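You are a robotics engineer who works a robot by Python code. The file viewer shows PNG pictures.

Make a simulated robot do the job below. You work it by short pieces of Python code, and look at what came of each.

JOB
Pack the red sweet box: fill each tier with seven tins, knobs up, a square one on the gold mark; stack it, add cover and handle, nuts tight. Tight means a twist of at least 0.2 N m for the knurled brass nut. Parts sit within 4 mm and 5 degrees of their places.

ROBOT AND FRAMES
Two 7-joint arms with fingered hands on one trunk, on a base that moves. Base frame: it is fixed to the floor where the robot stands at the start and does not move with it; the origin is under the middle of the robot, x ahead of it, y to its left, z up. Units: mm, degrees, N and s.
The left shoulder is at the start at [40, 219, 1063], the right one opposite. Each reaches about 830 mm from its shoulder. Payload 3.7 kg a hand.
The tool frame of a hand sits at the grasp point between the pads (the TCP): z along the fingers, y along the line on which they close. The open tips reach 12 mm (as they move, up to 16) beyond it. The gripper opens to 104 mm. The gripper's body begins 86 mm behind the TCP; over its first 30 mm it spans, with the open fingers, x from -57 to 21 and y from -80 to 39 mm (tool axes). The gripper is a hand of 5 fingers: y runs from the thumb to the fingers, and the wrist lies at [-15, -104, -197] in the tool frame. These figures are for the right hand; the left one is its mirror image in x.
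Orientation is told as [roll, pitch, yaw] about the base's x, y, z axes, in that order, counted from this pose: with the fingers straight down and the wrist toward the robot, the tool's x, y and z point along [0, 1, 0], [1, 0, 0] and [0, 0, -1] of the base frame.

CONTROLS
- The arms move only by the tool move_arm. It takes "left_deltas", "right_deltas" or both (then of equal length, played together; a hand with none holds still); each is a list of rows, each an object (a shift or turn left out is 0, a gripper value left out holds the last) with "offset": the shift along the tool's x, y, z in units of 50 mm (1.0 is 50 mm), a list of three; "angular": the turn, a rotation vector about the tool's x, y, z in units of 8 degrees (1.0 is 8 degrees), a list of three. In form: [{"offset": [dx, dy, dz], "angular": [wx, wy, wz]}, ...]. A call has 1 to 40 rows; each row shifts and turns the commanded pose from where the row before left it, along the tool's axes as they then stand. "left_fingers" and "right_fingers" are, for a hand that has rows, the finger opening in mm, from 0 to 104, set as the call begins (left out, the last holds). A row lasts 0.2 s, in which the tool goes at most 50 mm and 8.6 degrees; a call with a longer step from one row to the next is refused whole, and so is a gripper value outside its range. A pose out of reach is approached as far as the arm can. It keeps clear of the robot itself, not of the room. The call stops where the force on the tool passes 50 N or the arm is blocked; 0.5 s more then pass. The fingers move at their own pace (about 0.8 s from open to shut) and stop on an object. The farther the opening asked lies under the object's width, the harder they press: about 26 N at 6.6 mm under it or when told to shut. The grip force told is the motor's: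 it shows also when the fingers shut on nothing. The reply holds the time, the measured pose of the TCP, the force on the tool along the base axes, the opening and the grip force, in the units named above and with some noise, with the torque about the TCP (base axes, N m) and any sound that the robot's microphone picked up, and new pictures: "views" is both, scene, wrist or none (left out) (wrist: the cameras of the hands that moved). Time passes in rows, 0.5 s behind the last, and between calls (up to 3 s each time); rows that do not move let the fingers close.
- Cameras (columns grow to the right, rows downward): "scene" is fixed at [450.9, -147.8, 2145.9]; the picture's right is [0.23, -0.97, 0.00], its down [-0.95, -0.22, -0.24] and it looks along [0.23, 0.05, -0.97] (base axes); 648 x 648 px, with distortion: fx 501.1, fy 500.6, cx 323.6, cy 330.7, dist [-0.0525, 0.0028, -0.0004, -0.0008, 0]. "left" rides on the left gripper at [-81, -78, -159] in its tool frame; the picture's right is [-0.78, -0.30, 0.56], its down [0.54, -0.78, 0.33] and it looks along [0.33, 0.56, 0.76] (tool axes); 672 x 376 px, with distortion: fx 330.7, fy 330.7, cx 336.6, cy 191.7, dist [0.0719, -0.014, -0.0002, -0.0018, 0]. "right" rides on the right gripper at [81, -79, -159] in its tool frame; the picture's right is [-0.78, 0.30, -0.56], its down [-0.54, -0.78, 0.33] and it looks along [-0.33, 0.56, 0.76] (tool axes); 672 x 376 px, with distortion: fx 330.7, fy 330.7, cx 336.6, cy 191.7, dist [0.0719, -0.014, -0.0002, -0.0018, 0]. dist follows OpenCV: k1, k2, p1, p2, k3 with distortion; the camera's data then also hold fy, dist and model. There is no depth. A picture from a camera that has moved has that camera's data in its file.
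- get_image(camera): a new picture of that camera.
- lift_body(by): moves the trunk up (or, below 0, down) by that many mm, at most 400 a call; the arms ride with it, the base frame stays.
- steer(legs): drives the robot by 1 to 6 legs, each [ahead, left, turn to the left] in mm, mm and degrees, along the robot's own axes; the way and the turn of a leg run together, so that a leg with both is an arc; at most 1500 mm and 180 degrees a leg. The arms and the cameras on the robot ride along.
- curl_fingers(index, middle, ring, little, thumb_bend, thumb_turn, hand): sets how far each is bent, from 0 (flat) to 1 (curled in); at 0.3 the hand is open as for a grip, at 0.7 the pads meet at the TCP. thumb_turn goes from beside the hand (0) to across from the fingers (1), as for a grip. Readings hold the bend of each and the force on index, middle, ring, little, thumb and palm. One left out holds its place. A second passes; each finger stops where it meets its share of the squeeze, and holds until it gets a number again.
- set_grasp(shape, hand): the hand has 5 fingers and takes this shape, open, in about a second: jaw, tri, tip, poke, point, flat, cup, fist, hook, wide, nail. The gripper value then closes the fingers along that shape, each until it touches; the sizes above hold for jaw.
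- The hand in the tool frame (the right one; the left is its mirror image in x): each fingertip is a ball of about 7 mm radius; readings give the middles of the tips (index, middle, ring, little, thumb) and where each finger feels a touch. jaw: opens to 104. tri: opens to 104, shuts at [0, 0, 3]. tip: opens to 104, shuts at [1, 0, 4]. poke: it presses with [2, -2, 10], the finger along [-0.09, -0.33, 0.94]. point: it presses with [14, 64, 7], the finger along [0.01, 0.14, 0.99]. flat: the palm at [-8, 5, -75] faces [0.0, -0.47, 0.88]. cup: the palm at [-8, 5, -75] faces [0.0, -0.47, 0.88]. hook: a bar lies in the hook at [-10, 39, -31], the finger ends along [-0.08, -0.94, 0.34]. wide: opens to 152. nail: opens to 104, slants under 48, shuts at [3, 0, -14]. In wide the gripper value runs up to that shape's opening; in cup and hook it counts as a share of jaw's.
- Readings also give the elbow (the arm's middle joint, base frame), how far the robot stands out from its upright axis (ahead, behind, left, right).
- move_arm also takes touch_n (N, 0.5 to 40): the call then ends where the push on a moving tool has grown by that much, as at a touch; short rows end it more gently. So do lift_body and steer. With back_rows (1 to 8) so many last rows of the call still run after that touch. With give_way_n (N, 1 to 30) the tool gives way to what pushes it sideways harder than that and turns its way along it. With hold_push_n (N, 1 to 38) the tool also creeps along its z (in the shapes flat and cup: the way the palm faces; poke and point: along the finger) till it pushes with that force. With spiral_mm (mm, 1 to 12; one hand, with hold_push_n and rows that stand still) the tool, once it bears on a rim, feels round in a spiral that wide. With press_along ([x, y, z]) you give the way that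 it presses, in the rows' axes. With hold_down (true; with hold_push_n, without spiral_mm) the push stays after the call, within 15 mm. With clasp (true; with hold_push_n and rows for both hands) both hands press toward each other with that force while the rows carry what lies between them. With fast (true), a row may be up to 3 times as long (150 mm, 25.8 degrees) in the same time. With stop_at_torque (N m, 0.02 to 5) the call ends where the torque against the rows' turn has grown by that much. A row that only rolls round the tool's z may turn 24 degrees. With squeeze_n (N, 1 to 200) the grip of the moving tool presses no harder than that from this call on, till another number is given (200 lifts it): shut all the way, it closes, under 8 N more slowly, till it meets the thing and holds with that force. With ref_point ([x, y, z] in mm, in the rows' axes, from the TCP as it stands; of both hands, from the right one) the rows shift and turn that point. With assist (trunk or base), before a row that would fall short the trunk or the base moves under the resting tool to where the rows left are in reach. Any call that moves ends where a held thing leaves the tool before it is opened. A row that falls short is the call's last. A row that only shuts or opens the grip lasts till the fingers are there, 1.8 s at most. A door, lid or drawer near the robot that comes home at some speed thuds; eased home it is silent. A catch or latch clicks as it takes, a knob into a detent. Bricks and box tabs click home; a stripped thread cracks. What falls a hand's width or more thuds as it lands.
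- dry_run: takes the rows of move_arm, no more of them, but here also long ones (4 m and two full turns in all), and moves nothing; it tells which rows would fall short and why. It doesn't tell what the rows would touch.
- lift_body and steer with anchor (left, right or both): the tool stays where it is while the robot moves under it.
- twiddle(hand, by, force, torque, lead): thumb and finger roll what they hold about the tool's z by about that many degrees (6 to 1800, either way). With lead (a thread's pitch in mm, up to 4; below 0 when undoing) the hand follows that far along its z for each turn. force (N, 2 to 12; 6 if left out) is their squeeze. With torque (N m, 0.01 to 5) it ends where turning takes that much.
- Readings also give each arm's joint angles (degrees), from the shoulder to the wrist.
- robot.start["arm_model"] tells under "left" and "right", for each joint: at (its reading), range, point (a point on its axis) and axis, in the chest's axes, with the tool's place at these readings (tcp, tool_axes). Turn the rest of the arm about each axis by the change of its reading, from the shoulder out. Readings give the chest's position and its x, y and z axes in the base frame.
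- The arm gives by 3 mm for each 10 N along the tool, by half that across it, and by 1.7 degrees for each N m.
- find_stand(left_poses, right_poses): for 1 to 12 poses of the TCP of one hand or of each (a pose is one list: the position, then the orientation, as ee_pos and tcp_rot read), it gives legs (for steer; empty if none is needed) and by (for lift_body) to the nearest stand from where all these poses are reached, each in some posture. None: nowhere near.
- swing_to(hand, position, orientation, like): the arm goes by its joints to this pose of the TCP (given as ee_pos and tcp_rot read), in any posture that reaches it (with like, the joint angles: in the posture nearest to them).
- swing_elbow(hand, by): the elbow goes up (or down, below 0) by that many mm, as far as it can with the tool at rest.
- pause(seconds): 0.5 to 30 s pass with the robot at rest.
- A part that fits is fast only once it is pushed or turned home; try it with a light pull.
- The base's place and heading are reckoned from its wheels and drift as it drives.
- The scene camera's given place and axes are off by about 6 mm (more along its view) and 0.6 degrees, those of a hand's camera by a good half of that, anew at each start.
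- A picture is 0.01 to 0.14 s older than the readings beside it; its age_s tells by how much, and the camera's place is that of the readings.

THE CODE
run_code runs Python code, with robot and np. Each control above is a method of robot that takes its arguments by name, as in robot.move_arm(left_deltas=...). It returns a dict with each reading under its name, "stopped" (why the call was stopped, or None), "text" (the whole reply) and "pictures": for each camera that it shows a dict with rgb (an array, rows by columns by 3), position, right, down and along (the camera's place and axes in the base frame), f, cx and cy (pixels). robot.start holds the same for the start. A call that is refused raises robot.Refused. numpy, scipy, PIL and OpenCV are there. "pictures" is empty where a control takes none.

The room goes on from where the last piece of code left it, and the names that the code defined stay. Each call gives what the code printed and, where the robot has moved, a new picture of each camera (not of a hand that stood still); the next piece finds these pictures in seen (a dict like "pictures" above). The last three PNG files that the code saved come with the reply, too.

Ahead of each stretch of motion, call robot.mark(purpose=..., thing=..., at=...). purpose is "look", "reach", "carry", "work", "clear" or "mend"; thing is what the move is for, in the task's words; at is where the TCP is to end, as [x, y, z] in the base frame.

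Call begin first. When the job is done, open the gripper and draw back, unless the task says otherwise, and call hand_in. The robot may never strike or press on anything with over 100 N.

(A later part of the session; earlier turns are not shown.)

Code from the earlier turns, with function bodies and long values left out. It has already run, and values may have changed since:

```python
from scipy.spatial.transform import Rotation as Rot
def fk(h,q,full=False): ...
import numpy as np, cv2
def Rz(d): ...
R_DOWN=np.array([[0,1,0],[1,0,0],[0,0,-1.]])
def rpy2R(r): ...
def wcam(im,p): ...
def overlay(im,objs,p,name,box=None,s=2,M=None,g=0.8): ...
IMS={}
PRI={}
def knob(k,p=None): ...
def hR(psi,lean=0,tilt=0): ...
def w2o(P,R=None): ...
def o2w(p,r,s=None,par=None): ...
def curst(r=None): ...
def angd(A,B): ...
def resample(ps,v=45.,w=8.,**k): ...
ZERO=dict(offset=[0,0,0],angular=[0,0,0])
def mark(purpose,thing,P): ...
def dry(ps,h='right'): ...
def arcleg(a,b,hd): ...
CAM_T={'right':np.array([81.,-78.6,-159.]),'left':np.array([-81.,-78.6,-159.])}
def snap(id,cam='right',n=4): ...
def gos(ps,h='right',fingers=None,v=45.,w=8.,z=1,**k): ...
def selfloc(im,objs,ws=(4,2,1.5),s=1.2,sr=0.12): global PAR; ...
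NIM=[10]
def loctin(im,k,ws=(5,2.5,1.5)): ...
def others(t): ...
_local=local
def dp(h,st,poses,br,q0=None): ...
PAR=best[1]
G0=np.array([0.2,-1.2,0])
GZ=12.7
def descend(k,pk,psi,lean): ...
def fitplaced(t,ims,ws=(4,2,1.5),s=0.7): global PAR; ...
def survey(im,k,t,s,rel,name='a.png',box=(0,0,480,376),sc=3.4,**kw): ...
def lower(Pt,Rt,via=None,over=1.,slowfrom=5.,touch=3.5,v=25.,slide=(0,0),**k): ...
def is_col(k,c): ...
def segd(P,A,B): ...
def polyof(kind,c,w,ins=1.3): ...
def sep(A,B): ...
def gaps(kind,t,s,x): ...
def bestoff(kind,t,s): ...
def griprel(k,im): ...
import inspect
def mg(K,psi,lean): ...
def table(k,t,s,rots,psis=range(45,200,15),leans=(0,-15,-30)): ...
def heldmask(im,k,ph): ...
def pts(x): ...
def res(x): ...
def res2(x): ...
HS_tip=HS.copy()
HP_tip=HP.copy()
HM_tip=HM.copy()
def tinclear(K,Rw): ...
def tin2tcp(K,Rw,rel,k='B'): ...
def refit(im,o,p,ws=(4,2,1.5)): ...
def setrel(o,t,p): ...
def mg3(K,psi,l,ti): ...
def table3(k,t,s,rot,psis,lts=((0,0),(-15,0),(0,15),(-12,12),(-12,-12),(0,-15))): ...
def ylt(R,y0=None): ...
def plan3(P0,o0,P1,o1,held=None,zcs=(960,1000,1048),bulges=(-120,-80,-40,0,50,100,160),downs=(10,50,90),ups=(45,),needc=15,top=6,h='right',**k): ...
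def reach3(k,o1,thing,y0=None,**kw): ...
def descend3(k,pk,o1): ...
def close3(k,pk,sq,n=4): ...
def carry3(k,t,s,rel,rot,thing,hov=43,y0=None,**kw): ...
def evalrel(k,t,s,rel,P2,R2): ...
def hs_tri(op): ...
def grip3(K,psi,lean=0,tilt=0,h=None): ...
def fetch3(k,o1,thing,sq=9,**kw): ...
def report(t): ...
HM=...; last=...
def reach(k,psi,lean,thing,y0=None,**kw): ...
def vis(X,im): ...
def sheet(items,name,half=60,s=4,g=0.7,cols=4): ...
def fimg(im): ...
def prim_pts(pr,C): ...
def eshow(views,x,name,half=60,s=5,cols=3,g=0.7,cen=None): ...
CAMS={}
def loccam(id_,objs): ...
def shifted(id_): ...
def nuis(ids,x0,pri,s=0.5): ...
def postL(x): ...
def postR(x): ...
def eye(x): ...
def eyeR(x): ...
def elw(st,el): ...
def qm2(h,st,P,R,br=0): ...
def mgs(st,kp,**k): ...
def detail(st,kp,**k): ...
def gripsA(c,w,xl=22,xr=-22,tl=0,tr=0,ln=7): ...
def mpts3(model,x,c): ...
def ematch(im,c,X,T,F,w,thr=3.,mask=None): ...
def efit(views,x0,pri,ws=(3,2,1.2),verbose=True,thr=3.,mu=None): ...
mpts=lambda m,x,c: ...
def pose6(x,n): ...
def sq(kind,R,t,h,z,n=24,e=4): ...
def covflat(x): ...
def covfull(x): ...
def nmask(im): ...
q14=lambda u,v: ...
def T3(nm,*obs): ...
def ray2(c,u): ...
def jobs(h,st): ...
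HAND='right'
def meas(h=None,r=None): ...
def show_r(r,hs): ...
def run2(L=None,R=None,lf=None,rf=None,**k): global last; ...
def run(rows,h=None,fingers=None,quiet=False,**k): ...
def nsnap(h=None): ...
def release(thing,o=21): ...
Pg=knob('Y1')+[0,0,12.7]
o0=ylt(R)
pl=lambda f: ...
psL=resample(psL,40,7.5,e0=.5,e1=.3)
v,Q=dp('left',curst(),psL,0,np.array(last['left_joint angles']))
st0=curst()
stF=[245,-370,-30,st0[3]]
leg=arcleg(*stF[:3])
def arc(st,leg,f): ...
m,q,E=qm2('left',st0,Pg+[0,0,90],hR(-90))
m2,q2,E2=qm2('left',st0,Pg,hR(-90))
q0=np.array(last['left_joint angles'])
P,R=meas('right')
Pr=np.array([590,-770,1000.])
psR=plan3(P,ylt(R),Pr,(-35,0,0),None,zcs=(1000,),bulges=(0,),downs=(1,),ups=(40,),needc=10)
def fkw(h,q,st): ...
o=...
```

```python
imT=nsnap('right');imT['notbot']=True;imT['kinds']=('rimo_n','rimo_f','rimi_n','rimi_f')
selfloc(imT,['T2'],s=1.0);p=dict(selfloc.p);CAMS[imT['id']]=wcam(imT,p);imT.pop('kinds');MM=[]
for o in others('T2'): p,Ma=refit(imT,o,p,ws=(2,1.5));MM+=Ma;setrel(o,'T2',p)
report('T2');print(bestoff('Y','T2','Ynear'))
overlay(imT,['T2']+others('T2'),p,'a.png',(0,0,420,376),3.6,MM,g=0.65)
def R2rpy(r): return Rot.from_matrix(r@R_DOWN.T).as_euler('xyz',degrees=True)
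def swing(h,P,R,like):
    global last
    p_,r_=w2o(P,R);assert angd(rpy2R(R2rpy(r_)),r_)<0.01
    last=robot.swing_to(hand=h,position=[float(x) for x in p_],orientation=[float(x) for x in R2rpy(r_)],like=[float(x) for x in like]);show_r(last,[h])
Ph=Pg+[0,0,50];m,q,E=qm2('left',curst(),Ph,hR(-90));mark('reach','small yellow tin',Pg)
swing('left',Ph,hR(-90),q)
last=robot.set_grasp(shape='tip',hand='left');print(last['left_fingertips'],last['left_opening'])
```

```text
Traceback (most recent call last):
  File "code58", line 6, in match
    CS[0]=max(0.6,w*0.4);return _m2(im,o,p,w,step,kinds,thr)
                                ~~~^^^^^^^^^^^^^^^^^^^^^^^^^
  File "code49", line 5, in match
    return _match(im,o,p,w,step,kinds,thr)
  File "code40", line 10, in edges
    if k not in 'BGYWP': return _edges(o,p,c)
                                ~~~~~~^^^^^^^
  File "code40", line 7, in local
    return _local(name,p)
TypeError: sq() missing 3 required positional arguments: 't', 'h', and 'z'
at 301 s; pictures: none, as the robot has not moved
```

```python
import dis,types
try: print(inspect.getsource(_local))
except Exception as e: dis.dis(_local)
used={}
for k_,f_ in list(globals().items()):
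    if isinstance(f_,types.FunctionType) and f_.__code__.co_filename.startswith('code') and int(f_.__code__.co_filename[4:])<78:
        def walk(c):
            for i in dis.get_instructions(c):
                if i.opname=='LOAD_GLOBAL': used.setdefault(i.argval,set()).add(k_)
            for cc in c.co_consts:
                if isinstance(cc,types.CodeType): walk(cc)
        walk(f_.__code__)
for nme,by in sorted(used.items()):
    g=globals().get(nme,None)
    if isinstance(g,types.FunctionType):
        if g.__code__.co_filename.startswith('code') and int(g.__code__.co_filename[4:])>=78: print('REDEF',nme,g.__code__.co_filename,by)
    elif nme in globals() and len(nme)<=3 and not isinstance(g,types.ModuleType): print('var',nme,type(g).__name__,by)
```

```text
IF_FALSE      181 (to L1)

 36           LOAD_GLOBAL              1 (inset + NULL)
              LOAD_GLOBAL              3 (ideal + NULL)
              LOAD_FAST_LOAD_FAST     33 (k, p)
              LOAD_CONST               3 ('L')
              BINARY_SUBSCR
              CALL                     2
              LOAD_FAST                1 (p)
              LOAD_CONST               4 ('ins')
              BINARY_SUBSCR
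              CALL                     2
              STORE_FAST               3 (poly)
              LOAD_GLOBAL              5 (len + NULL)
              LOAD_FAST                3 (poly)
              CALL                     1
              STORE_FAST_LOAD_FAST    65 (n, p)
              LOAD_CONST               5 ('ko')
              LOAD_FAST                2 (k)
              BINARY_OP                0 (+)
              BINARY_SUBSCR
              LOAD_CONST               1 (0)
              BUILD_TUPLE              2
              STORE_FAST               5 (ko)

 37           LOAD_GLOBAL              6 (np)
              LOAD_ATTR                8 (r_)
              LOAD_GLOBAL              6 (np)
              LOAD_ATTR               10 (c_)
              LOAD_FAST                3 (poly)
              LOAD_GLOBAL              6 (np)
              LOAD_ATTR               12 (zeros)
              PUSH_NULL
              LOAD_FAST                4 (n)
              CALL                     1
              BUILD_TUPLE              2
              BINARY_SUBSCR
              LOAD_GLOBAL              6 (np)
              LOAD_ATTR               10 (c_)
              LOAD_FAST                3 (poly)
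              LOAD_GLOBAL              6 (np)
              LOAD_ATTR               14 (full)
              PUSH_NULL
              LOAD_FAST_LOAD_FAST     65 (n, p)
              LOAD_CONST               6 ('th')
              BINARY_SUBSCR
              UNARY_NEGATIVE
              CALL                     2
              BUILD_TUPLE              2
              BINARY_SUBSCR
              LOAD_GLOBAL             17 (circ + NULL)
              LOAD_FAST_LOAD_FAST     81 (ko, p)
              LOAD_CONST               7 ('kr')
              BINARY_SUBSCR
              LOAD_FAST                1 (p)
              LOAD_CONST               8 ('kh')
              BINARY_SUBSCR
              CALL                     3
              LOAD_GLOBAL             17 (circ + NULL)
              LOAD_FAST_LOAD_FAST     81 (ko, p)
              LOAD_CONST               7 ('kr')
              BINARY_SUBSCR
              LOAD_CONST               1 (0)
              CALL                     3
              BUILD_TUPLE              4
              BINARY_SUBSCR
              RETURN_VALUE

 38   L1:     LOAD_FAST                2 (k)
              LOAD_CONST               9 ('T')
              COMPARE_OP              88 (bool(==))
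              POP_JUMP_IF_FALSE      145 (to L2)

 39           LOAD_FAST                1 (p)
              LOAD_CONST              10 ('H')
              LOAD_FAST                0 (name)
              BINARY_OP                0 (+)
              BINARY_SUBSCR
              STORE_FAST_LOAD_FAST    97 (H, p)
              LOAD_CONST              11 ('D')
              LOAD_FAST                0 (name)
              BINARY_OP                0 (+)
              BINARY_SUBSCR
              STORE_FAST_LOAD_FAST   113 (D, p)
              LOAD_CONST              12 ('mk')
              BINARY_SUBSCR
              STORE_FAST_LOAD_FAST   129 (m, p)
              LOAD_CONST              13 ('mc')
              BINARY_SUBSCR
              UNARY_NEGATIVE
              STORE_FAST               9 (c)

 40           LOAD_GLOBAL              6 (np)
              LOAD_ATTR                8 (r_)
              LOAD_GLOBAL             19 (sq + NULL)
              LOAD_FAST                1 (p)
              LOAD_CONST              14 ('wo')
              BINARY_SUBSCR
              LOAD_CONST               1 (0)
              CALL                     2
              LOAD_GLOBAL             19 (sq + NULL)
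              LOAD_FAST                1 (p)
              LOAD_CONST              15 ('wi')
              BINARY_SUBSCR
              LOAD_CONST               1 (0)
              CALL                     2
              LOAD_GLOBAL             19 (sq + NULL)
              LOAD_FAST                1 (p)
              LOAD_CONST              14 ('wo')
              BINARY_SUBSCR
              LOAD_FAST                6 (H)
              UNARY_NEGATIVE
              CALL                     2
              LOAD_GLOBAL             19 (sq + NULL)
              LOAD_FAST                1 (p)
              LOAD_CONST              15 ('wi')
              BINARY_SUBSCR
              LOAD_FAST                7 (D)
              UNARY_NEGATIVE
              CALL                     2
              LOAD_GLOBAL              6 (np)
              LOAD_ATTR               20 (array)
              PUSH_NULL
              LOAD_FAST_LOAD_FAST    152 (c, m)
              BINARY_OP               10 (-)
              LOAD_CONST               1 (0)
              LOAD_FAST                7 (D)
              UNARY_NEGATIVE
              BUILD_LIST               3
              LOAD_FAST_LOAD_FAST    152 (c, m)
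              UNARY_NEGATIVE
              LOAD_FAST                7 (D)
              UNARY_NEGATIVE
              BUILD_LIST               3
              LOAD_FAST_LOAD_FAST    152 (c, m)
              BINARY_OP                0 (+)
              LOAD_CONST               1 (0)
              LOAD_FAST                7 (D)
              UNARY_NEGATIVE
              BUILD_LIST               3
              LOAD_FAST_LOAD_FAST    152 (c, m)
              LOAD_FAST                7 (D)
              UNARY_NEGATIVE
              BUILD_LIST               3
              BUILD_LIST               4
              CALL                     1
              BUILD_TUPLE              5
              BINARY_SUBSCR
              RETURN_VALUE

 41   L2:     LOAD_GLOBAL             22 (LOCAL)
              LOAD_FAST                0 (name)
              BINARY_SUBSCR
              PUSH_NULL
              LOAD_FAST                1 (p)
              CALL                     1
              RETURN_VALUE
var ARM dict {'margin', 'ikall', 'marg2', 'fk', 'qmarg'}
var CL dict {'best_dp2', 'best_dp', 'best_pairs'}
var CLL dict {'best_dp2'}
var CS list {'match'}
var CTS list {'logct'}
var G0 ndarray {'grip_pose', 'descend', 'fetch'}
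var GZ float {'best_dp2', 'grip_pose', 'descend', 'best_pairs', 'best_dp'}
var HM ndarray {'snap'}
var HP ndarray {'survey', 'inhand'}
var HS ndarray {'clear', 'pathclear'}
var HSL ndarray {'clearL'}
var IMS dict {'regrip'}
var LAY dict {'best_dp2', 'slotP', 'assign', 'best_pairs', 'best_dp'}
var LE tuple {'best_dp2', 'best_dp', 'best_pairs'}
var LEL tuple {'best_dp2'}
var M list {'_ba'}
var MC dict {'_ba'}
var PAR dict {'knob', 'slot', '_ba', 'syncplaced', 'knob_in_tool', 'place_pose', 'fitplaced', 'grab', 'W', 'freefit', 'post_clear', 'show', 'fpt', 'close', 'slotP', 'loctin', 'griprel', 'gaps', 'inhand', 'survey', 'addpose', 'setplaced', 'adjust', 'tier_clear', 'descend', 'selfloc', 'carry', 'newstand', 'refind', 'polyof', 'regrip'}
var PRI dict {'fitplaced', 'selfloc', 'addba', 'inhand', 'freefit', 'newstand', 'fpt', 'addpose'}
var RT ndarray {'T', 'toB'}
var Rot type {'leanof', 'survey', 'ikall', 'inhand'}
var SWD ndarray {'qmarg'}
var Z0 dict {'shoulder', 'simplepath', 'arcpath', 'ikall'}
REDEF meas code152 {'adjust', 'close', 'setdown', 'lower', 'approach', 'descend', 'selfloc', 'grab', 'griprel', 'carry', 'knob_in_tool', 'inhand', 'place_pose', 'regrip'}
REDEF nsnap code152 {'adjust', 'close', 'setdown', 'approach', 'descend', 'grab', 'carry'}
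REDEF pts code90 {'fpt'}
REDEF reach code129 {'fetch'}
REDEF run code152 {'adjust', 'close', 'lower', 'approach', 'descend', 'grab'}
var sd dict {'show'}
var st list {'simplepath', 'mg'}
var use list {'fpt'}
at 301 s; pictures: none, as the robot has not moved
```

```python
sqr=sq
def covflat(x):
    R,t=pose6(x,'C');return sqr('L',R,t,x['gl'],0)+[('C',R,t,0,x['gr'],-180,171)]
def sq(h,z): return np.array([[-h,-h,z],[h,-h,z],[h,h,z],[-h,h,z]],float)
_c=CAMS['R52'];loccam('R52',['T2']);CAMS['R52']=_c
imT['kinds']=('rimo_n','rimo_f','rimi_n','rimi_f')
selfloc(imT,['T2'],s=1.0);p=dict(selfloc.p);CAMS[imT['id']]=wcam(imT,p);imT.pop('kinds');MM=list(selfloc.M)
for o in others('T2'): p,Ma=refit(imT,o,p,ws=(2,1.5));MM+=Ma;setrel(o,'T2',p)
report('T2');print(bestoff('Y','T2','Ynear'))
overlay(imT,['T2']+others('T2'),p,'a.png',(0,0,420,376),3.6,MM,g=0.65)
```

```text
R52 selfloc n=69 res 0.21 dTCP [ 0.5 -0.2 -0.2] drot [-0.0, -0.03, -0.06] sd [0.3, 0.33, 0.53]
selfloc n=150 res 0.29 dTCP [ 0.9 -0.6 -1. ] drot [-0.07, 0.01, -0.06] sd [0.46, 0.4, 0.39]
B3_p 123 0.26 [(733.6, 0.07), (-754.8, 0.1), (178.9, 0.08)] was [734.0, -754.8, 178.9]
W2_p 114 0.48 [(616.2, 0.08), (-752.0, 0.08), (-46.1, 0.2)] was [617.2, -751.6, -47.2]
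B1_p 115 0.38 [(668.1, 0.09), (-687.0, 0.04), (-90.5, 0.05)] was [668.0, -686.6, -91.1]
G1_p 35 0.25 [(597.2, 0.38), (-816.4, 0.39), (-136.2, 0.19)] was [598.2, -816.4, -136.3]
P1_p 132 0.11 [(690.2, 0.13), (-828.8, 0.08), (-90.9, 0.1)] was [689.2, -828.3, -90.8]
Y4_p 115 0.24 [(667.1, 0.12), (-785.7, 0.07), (89.5, 0.19)] was [667.3, -786.2, 89.3]
T2 Bfar B3_p [ 0.1 -0.8] 0.1
T2 W W2_p [-0.8 -0.5] 0.1
T2 Bleft B1_p [-0.1 -1.1] 0.8
T2 G G1_p [-1.7  1.2] 0.0
T2 P P1_p [ 0.1 -0.8] 0.4
T2 Ymid Y4_p [0.9 0.5] 0.8
best offset [ 0.1 -1.   0.1] gaps [1.7 7.2 2.  1.8]
[ 0.1 -1.   0.1]
at 301 s; pictures: a.png
```

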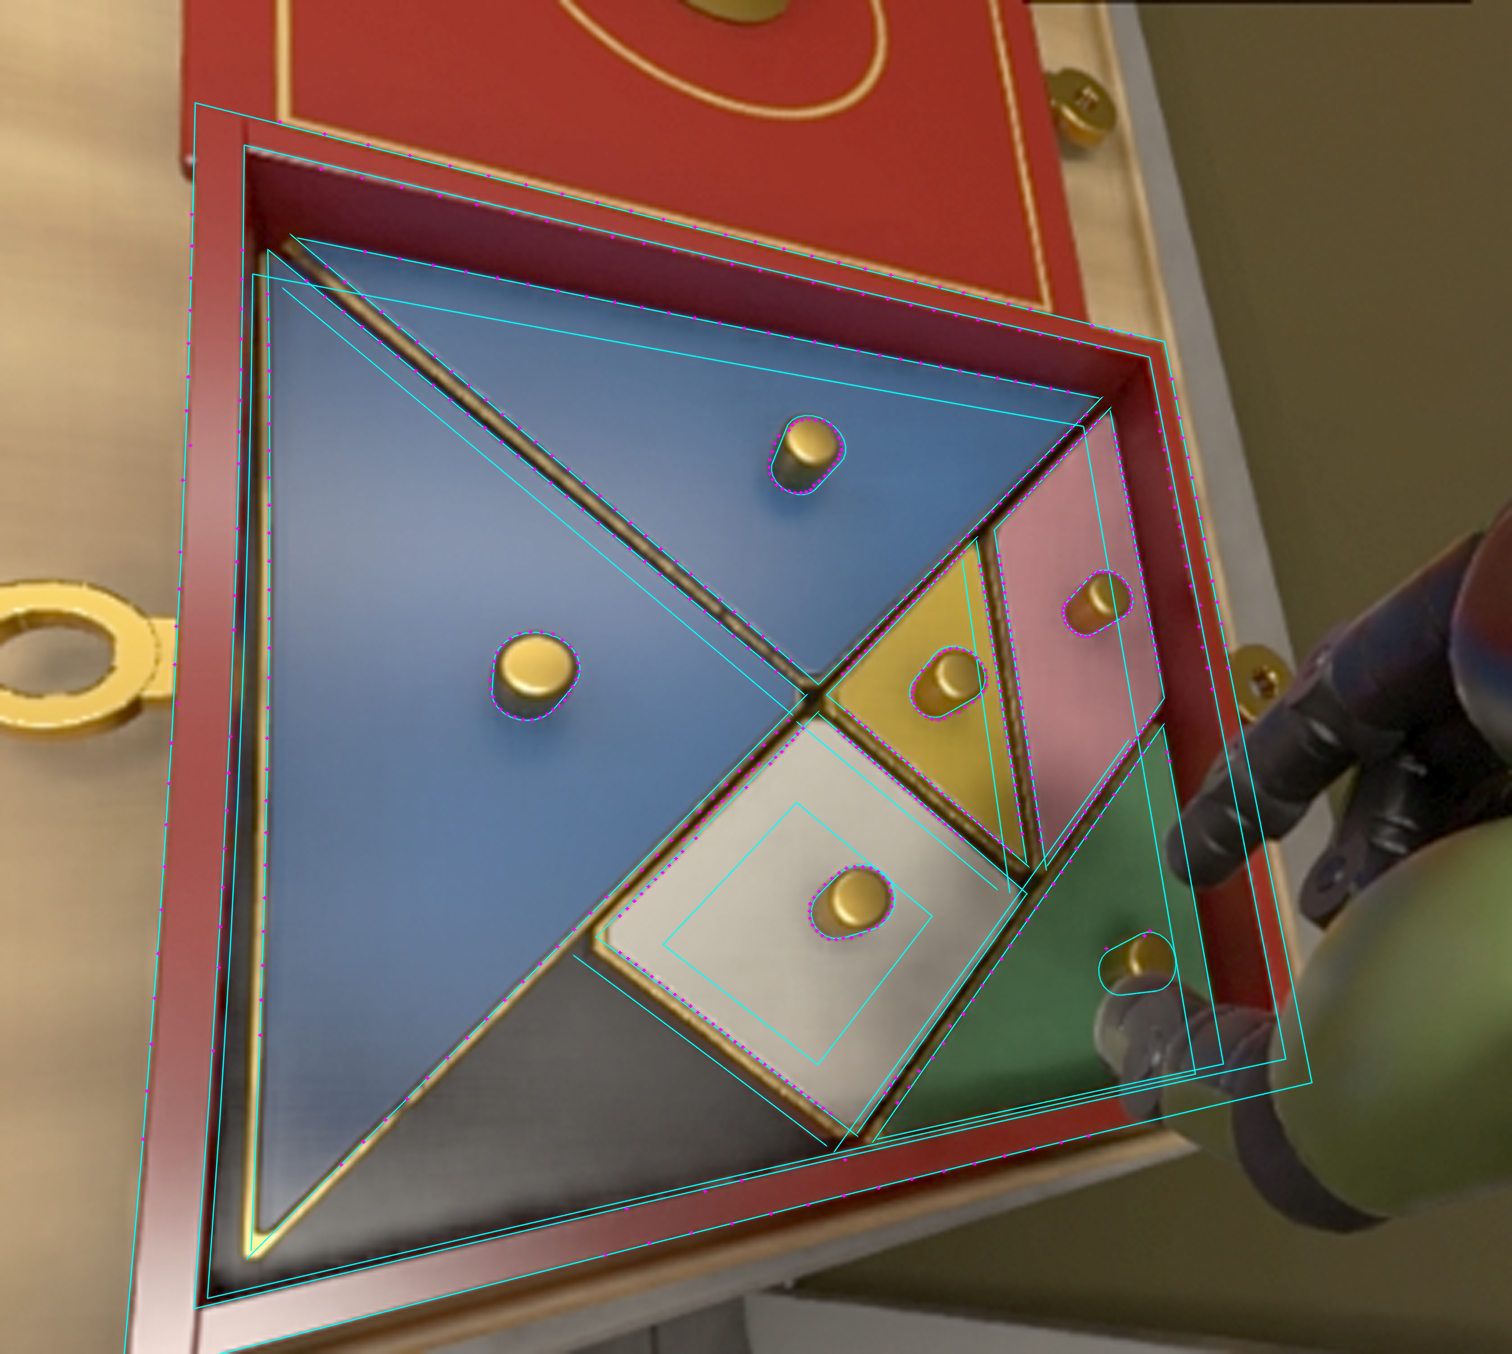

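```python
def R2rpy(r): return Rot.from_matrix(r@R_DOWN.T).as_euler('xyz',degrees=True)
def swing(h,P,R,like):
    global last
    p_,r_=w2o(P,R);assert angd(rpy2R(R2rpy(r_)),r_)<0.01
    last=robot.swing_to(hand=h,position=[float(x) for x in p_],orientation=[float(x) for x in R2rpy(r_)],like=[float(x) for x in like]);show_r(last,[h])
Pg=knob('Y1')+[0,0,12.7];Ph=Pg+[0,0,45];m,qL,E=qm2('left',curst(),Ph,hR(-90));mark('reach','small yellow tin',Pg)
swing('left',Ph,hR(-90),qL)
last=robot.set_grasp(shape='tip',hand='left');print(last['left_fingertips'],last['left_opening'])
HAND='left';HM=HM_tip[:,::-1].copy();HP=HP_tip[:,::-1].copy();HS=HS_tip*[-1,1,1,1]
imh=nsnap();imh['notbot']=False;overlay(imh,['Y1'],PAR,'a.png',(212,80,572,376),3,None)
```

```text
L t=306.2 P [601.6 266.3 943.7] ylt [-89.8  -0.3   0.2] F [-0.2, 0.4, -0.4] M [-0.02, 0.01, 0.03] open 103.8 grip 0.1 [0.1, 0.0, 0.0, 0.0, 0.0, 0.0] q [90, 30, -94, 84, 126, -73, -73] elb [ 339.  473. 1162.]
[[-0.2, 59.1, 1.9], [8.8, -2.7, -45.4], [24.7, -7.3, -52.0], [35.7, -9.6, -57.1], [0.5, -58.6, 1.7]] 97.7
at 307 s; pictures: scene, left, a.png
```

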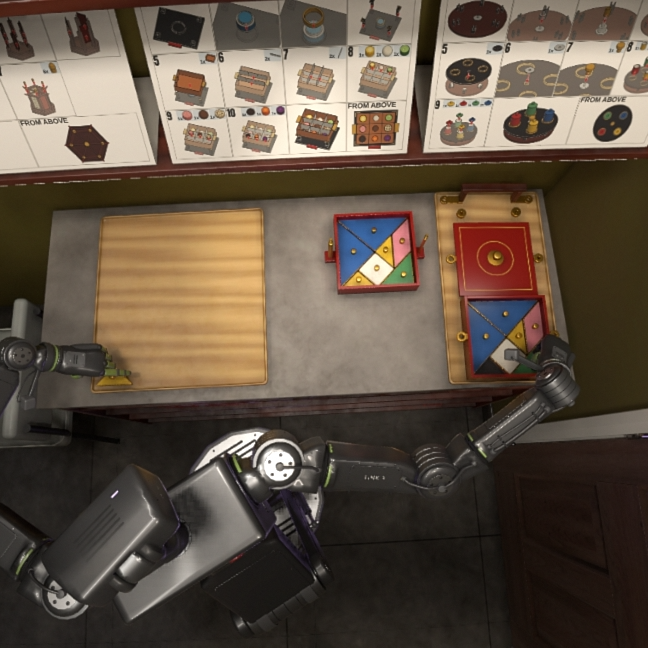

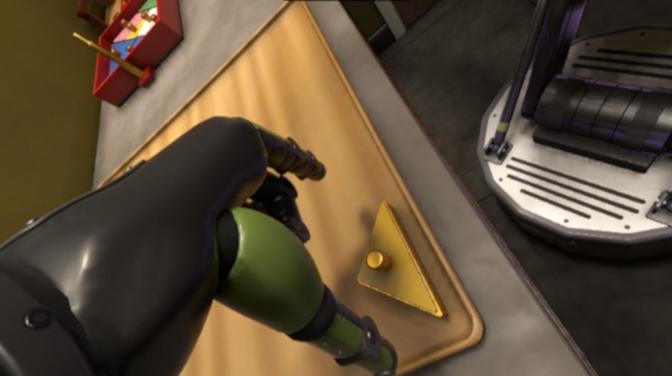

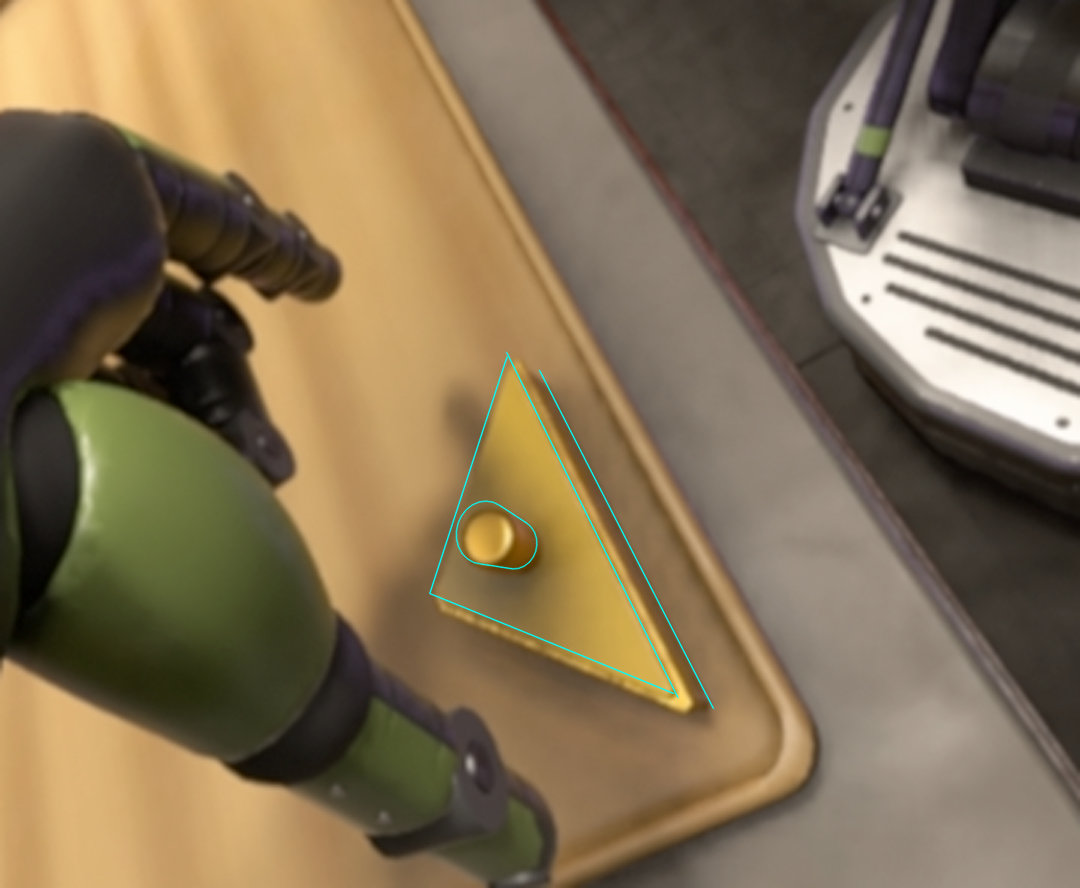

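```python
import inspect
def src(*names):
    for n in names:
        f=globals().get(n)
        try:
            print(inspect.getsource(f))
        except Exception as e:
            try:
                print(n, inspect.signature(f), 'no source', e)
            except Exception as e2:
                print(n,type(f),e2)
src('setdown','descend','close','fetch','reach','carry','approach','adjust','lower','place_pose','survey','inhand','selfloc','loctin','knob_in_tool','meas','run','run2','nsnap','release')
```

```text
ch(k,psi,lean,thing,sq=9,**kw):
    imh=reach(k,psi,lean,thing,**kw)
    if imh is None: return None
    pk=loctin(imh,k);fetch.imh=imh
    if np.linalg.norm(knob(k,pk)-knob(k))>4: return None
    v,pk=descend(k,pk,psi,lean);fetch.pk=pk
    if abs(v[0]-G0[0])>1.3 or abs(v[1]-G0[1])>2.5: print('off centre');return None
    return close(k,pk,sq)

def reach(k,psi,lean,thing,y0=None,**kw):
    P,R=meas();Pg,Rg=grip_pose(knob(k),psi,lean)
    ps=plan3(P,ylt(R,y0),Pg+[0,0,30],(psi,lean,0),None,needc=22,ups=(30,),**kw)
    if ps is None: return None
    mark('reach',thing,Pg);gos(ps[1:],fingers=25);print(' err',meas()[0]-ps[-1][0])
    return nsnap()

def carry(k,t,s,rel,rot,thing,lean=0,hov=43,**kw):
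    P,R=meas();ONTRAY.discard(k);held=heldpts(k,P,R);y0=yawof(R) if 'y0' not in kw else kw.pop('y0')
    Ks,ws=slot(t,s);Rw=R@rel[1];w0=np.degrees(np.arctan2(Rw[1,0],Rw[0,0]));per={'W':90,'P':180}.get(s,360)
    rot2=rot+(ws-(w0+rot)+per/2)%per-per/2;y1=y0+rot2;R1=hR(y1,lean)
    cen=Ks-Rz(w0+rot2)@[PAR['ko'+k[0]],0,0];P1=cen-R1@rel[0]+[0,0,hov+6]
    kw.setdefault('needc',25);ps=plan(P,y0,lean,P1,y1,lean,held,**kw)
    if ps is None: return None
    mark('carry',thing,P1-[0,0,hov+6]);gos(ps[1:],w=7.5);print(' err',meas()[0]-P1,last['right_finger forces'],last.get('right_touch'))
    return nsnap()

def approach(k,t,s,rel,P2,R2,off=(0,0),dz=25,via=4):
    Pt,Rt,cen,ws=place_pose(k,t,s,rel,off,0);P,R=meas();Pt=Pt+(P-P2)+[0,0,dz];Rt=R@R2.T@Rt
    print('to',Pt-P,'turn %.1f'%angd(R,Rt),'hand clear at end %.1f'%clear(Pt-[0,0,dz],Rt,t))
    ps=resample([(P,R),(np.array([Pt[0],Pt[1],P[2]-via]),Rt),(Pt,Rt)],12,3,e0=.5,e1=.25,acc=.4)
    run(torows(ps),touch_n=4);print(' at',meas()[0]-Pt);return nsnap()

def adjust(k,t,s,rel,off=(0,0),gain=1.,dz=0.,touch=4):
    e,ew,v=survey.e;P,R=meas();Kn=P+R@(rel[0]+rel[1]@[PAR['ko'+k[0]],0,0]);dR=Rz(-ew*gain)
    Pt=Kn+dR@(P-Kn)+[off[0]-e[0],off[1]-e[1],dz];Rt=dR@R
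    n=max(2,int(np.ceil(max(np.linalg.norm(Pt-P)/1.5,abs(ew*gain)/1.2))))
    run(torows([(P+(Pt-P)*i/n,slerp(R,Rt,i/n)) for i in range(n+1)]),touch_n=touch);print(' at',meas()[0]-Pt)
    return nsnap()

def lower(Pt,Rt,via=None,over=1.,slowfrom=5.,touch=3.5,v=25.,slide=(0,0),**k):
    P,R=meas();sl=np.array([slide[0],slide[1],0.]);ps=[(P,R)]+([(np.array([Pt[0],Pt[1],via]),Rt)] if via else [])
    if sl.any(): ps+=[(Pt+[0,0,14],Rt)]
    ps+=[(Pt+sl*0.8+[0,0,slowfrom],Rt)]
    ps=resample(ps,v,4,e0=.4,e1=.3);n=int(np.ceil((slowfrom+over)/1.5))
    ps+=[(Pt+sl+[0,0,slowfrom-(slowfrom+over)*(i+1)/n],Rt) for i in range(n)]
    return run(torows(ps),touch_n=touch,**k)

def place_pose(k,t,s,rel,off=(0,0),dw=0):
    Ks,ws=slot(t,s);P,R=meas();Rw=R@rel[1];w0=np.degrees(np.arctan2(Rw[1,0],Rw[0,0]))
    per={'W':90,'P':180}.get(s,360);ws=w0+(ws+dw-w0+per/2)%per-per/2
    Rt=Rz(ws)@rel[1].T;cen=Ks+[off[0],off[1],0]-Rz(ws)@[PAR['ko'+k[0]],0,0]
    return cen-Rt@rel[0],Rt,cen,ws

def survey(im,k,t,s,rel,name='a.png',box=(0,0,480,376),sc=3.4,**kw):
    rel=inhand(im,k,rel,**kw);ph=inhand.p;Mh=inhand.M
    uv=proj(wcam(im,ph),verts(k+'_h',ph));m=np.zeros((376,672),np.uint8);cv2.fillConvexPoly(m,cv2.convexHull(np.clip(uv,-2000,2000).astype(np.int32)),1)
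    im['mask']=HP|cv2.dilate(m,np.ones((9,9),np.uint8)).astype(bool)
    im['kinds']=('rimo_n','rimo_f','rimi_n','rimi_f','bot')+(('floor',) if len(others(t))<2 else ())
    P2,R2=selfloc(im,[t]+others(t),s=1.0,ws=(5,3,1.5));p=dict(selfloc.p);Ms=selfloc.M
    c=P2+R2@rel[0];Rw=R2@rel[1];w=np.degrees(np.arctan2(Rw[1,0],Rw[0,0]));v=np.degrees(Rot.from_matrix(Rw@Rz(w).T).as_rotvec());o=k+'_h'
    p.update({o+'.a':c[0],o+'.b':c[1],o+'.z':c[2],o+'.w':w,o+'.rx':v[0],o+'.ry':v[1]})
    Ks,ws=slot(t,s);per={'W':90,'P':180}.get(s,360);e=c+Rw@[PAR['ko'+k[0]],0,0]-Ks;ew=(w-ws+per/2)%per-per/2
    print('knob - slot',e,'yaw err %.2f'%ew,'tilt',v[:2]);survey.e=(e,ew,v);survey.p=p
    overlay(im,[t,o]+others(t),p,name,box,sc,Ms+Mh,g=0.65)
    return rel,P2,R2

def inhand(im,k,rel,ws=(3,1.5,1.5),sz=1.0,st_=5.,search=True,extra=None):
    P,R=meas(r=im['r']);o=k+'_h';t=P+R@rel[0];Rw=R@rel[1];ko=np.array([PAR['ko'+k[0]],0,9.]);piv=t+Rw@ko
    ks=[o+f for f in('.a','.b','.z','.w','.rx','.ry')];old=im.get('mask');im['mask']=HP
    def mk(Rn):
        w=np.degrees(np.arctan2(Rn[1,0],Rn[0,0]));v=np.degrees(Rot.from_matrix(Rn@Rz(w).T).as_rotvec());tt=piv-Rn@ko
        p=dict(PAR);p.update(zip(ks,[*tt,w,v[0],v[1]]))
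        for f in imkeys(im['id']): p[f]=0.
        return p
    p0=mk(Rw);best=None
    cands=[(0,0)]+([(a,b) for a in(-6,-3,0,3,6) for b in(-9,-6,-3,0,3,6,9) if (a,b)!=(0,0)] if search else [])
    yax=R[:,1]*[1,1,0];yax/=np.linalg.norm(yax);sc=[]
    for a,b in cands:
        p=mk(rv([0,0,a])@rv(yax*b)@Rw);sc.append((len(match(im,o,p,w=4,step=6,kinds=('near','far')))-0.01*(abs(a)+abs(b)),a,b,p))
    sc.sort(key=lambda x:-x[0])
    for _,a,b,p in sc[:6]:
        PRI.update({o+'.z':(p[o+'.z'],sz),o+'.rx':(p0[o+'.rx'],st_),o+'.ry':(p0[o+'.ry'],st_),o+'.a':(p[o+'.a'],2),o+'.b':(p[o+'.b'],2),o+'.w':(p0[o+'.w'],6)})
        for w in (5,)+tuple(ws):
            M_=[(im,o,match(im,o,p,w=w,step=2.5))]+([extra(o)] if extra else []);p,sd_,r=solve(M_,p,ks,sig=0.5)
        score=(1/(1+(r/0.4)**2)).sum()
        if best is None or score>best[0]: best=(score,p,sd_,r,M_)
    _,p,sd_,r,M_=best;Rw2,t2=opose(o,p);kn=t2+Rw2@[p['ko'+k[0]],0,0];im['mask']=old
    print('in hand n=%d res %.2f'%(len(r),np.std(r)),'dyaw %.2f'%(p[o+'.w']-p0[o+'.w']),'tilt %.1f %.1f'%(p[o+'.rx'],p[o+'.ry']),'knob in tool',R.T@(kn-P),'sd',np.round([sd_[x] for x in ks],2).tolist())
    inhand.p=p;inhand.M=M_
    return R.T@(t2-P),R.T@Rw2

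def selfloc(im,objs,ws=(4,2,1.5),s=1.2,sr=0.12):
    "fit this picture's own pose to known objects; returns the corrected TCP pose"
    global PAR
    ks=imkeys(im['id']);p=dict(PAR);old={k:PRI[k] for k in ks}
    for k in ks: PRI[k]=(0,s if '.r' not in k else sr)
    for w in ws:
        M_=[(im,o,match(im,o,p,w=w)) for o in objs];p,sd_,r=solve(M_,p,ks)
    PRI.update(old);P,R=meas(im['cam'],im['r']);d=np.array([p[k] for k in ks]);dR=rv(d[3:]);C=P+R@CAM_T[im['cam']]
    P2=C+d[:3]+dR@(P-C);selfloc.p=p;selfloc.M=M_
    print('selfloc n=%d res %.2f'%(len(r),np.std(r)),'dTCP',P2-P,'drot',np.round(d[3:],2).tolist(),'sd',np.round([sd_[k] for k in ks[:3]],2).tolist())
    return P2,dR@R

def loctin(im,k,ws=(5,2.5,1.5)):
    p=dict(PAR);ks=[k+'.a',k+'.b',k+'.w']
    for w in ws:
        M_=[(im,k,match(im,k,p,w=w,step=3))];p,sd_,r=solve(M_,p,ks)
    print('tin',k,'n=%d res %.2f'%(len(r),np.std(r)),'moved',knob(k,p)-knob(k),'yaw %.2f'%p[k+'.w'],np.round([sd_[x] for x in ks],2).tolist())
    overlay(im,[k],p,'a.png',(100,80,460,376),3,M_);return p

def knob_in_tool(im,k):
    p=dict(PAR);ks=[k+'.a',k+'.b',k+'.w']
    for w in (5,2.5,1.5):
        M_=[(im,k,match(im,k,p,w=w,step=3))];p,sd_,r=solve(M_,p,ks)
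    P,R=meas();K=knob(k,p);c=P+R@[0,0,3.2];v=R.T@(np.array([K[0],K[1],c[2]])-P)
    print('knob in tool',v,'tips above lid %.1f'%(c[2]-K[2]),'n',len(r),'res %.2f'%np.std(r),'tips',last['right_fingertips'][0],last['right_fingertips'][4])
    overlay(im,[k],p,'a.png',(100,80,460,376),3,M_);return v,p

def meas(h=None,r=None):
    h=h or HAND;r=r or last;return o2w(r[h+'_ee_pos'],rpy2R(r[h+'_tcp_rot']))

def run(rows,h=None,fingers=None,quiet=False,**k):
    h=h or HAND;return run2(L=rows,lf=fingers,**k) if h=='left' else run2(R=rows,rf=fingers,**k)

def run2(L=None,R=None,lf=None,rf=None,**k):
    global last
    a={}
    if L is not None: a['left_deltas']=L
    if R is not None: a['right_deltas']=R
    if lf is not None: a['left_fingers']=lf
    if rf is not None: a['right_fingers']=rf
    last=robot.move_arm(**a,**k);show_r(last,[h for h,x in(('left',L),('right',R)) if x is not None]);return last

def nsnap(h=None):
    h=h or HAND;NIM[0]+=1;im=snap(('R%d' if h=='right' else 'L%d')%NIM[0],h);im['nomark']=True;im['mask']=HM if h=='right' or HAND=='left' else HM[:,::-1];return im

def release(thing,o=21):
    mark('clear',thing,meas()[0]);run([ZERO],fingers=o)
at 307 s; pictures: none, as the robot has not moved
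```

```python
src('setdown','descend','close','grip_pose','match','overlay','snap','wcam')
print(G0, CAM_T, {k:round(v,3) for k,v in PAR.items() if k.startswith('lc') or k.startswith('rc')})
from PIL import Image
rgb=imh['c']['rgb'].copy();o=rgb.copy();o[HM]=(0.5*o[HM]+[127,0,0]).astype(np.uint8)
Image.fromarray(np.vstack([rgb,o])).resize((1344,1504)).save('a.png')
```

```text
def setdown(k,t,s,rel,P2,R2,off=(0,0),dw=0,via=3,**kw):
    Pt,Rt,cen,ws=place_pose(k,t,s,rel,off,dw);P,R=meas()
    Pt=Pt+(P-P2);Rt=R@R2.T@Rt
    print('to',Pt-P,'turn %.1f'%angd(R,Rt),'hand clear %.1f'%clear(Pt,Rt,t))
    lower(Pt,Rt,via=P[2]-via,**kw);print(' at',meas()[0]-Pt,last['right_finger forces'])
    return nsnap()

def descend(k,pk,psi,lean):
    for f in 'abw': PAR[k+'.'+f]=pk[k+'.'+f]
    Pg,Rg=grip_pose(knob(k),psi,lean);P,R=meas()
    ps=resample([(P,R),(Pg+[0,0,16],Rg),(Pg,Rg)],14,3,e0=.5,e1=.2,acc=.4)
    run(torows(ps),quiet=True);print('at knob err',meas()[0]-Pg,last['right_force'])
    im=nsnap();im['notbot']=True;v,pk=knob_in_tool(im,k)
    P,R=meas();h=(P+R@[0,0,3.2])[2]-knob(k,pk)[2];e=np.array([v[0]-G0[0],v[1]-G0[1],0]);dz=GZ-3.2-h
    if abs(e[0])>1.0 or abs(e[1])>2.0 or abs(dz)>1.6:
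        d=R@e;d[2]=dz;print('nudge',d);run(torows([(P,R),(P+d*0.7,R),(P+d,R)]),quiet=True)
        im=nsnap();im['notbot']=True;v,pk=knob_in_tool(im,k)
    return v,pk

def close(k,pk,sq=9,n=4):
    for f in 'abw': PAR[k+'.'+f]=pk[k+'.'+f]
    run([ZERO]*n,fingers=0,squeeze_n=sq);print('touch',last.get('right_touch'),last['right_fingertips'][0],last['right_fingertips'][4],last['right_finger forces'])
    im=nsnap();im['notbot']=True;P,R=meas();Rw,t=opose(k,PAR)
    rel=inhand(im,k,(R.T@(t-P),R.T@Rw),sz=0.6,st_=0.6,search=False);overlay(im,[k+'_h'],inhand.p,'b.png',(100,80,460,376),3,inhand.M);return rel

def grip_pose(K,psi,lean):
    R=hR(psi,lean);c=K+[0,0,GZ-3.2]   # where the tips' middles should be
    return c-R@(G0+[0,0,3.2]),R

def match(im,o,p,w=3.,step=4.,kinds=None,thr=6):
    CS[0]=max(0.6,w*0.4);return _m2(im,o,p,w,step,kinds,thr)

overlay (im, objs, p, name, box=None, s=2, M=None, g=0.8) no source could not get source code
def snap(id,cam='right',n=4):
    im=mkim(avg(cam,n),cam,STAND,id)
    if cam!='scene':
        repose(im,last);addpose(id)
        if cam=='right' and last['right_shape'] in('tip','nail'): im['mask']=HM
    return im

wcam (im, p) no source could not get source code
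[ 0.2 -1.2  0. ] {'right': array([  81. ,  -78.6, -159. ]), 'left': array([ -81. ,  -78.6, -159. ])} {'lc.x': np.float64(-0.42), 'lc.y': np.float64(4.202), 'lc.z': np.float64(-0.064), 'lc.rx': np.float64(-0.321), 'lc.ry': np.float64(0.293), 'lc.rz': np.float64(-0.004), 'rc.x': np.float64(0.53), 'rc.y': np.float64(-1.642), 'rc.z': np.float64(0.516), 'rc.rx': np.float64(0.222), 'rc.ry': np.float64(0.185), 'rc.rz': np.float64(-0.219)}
at 307 s; pictures: a.png
```

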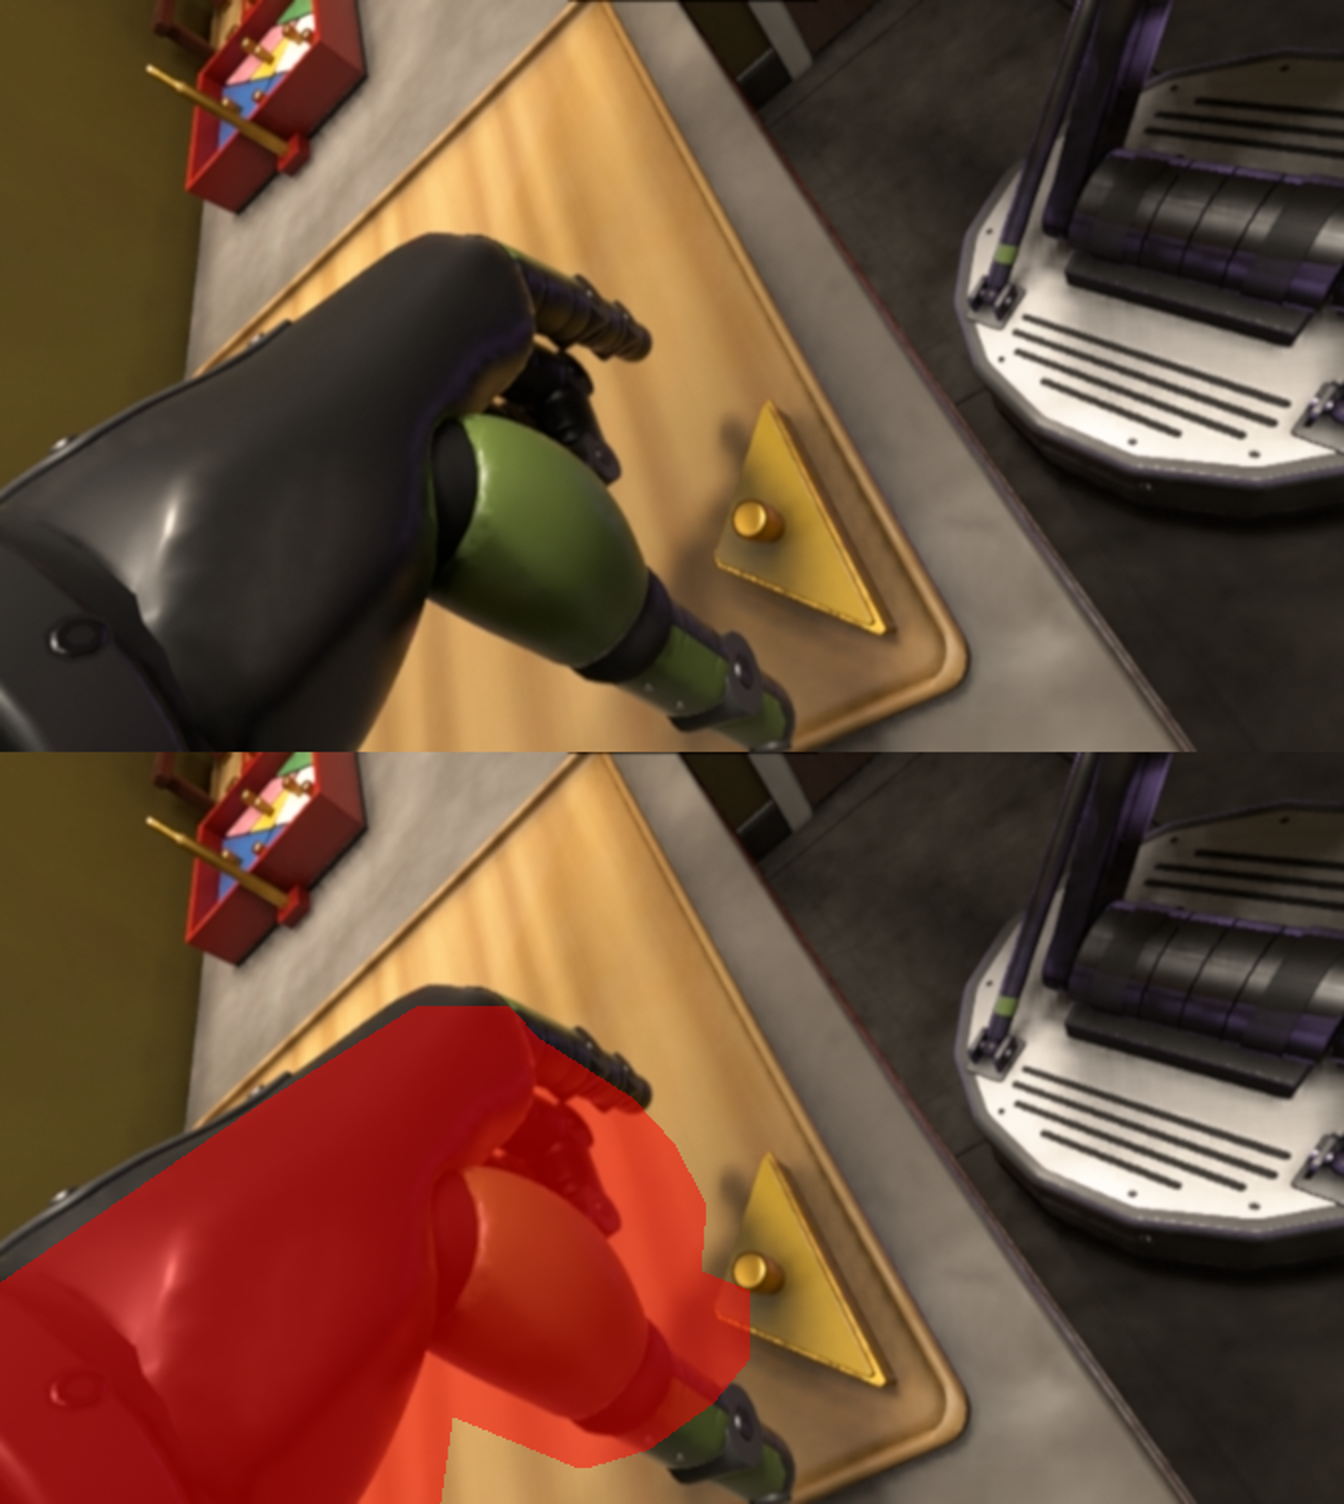

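```python
import re
for n in ('setdown','descend','close','knob_in_tool','carry'):
    s_=inspect.getsource(globals()[n]);s_=s_.replace("last['right_","last[HAND+'_").replace("last.get('right_","last.get(HAND+'_")
    globals()['SRC_'+n]=s_;exec(s_,globals())
G0=np.array([-0.2,-1.2,0.])
print(GZ, PAR['koY'] , knob('Y1'), [ (k,PRI[k]) for k in PRI if k.startswith('lc') or k.startswith('Y1.')])
print([ (i['id'],i['cam']) for i in IMS.values() if i['cam']=='left'] if isinstance(IMS,dict) else [ (i['id'],i['cam']) for i in IMS if i['cam']=='left'])
imh['mask']=None
m=np.zeros((376,672),np.uint8);cv2.fillPoly(m,[np.array([(0,245),(215,110),(260,115),(332,165),(325,235),(335,280),(400,340),(402,376),(0,376)])],1);imh['mask']=m.astype(bool)
pk=loctin(imh,'Y1')
overlay(imh,['Y1','T1'],PAR,'b.png',(40,0,480,376),3)
print(last['left_fingertips'],last['left_shape'])
```

```text
12.7 4.424699702095436 [600.8 268.3 887.2] [('lc.x', (0, 2.0)), ('lc.y', (0, 2.0)), ('lc.z', (0, 4.0)), ('lc.rx', (0, 0.27)), ('lc.ry', (0, 0.27)), ('lc.rz', (0, 0.27))]
[('L0', 'left'), ('L2', 'left'), ('L94', 'left')]
tin Y1 n=133 res 0.41 moved [0.3 3.3 0. ] yaw 1.28 [0.1, 0.14, 0.24]
[[-0.2, 59.1, 1.9], [8.8, -2.7, -45.4], [24.7, -7.3, -52.0], [35.7, -9.6, -57.1], [0.5, -58.6, 1.7]] tip
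at 307 s; pictures: a.png, b.png
```

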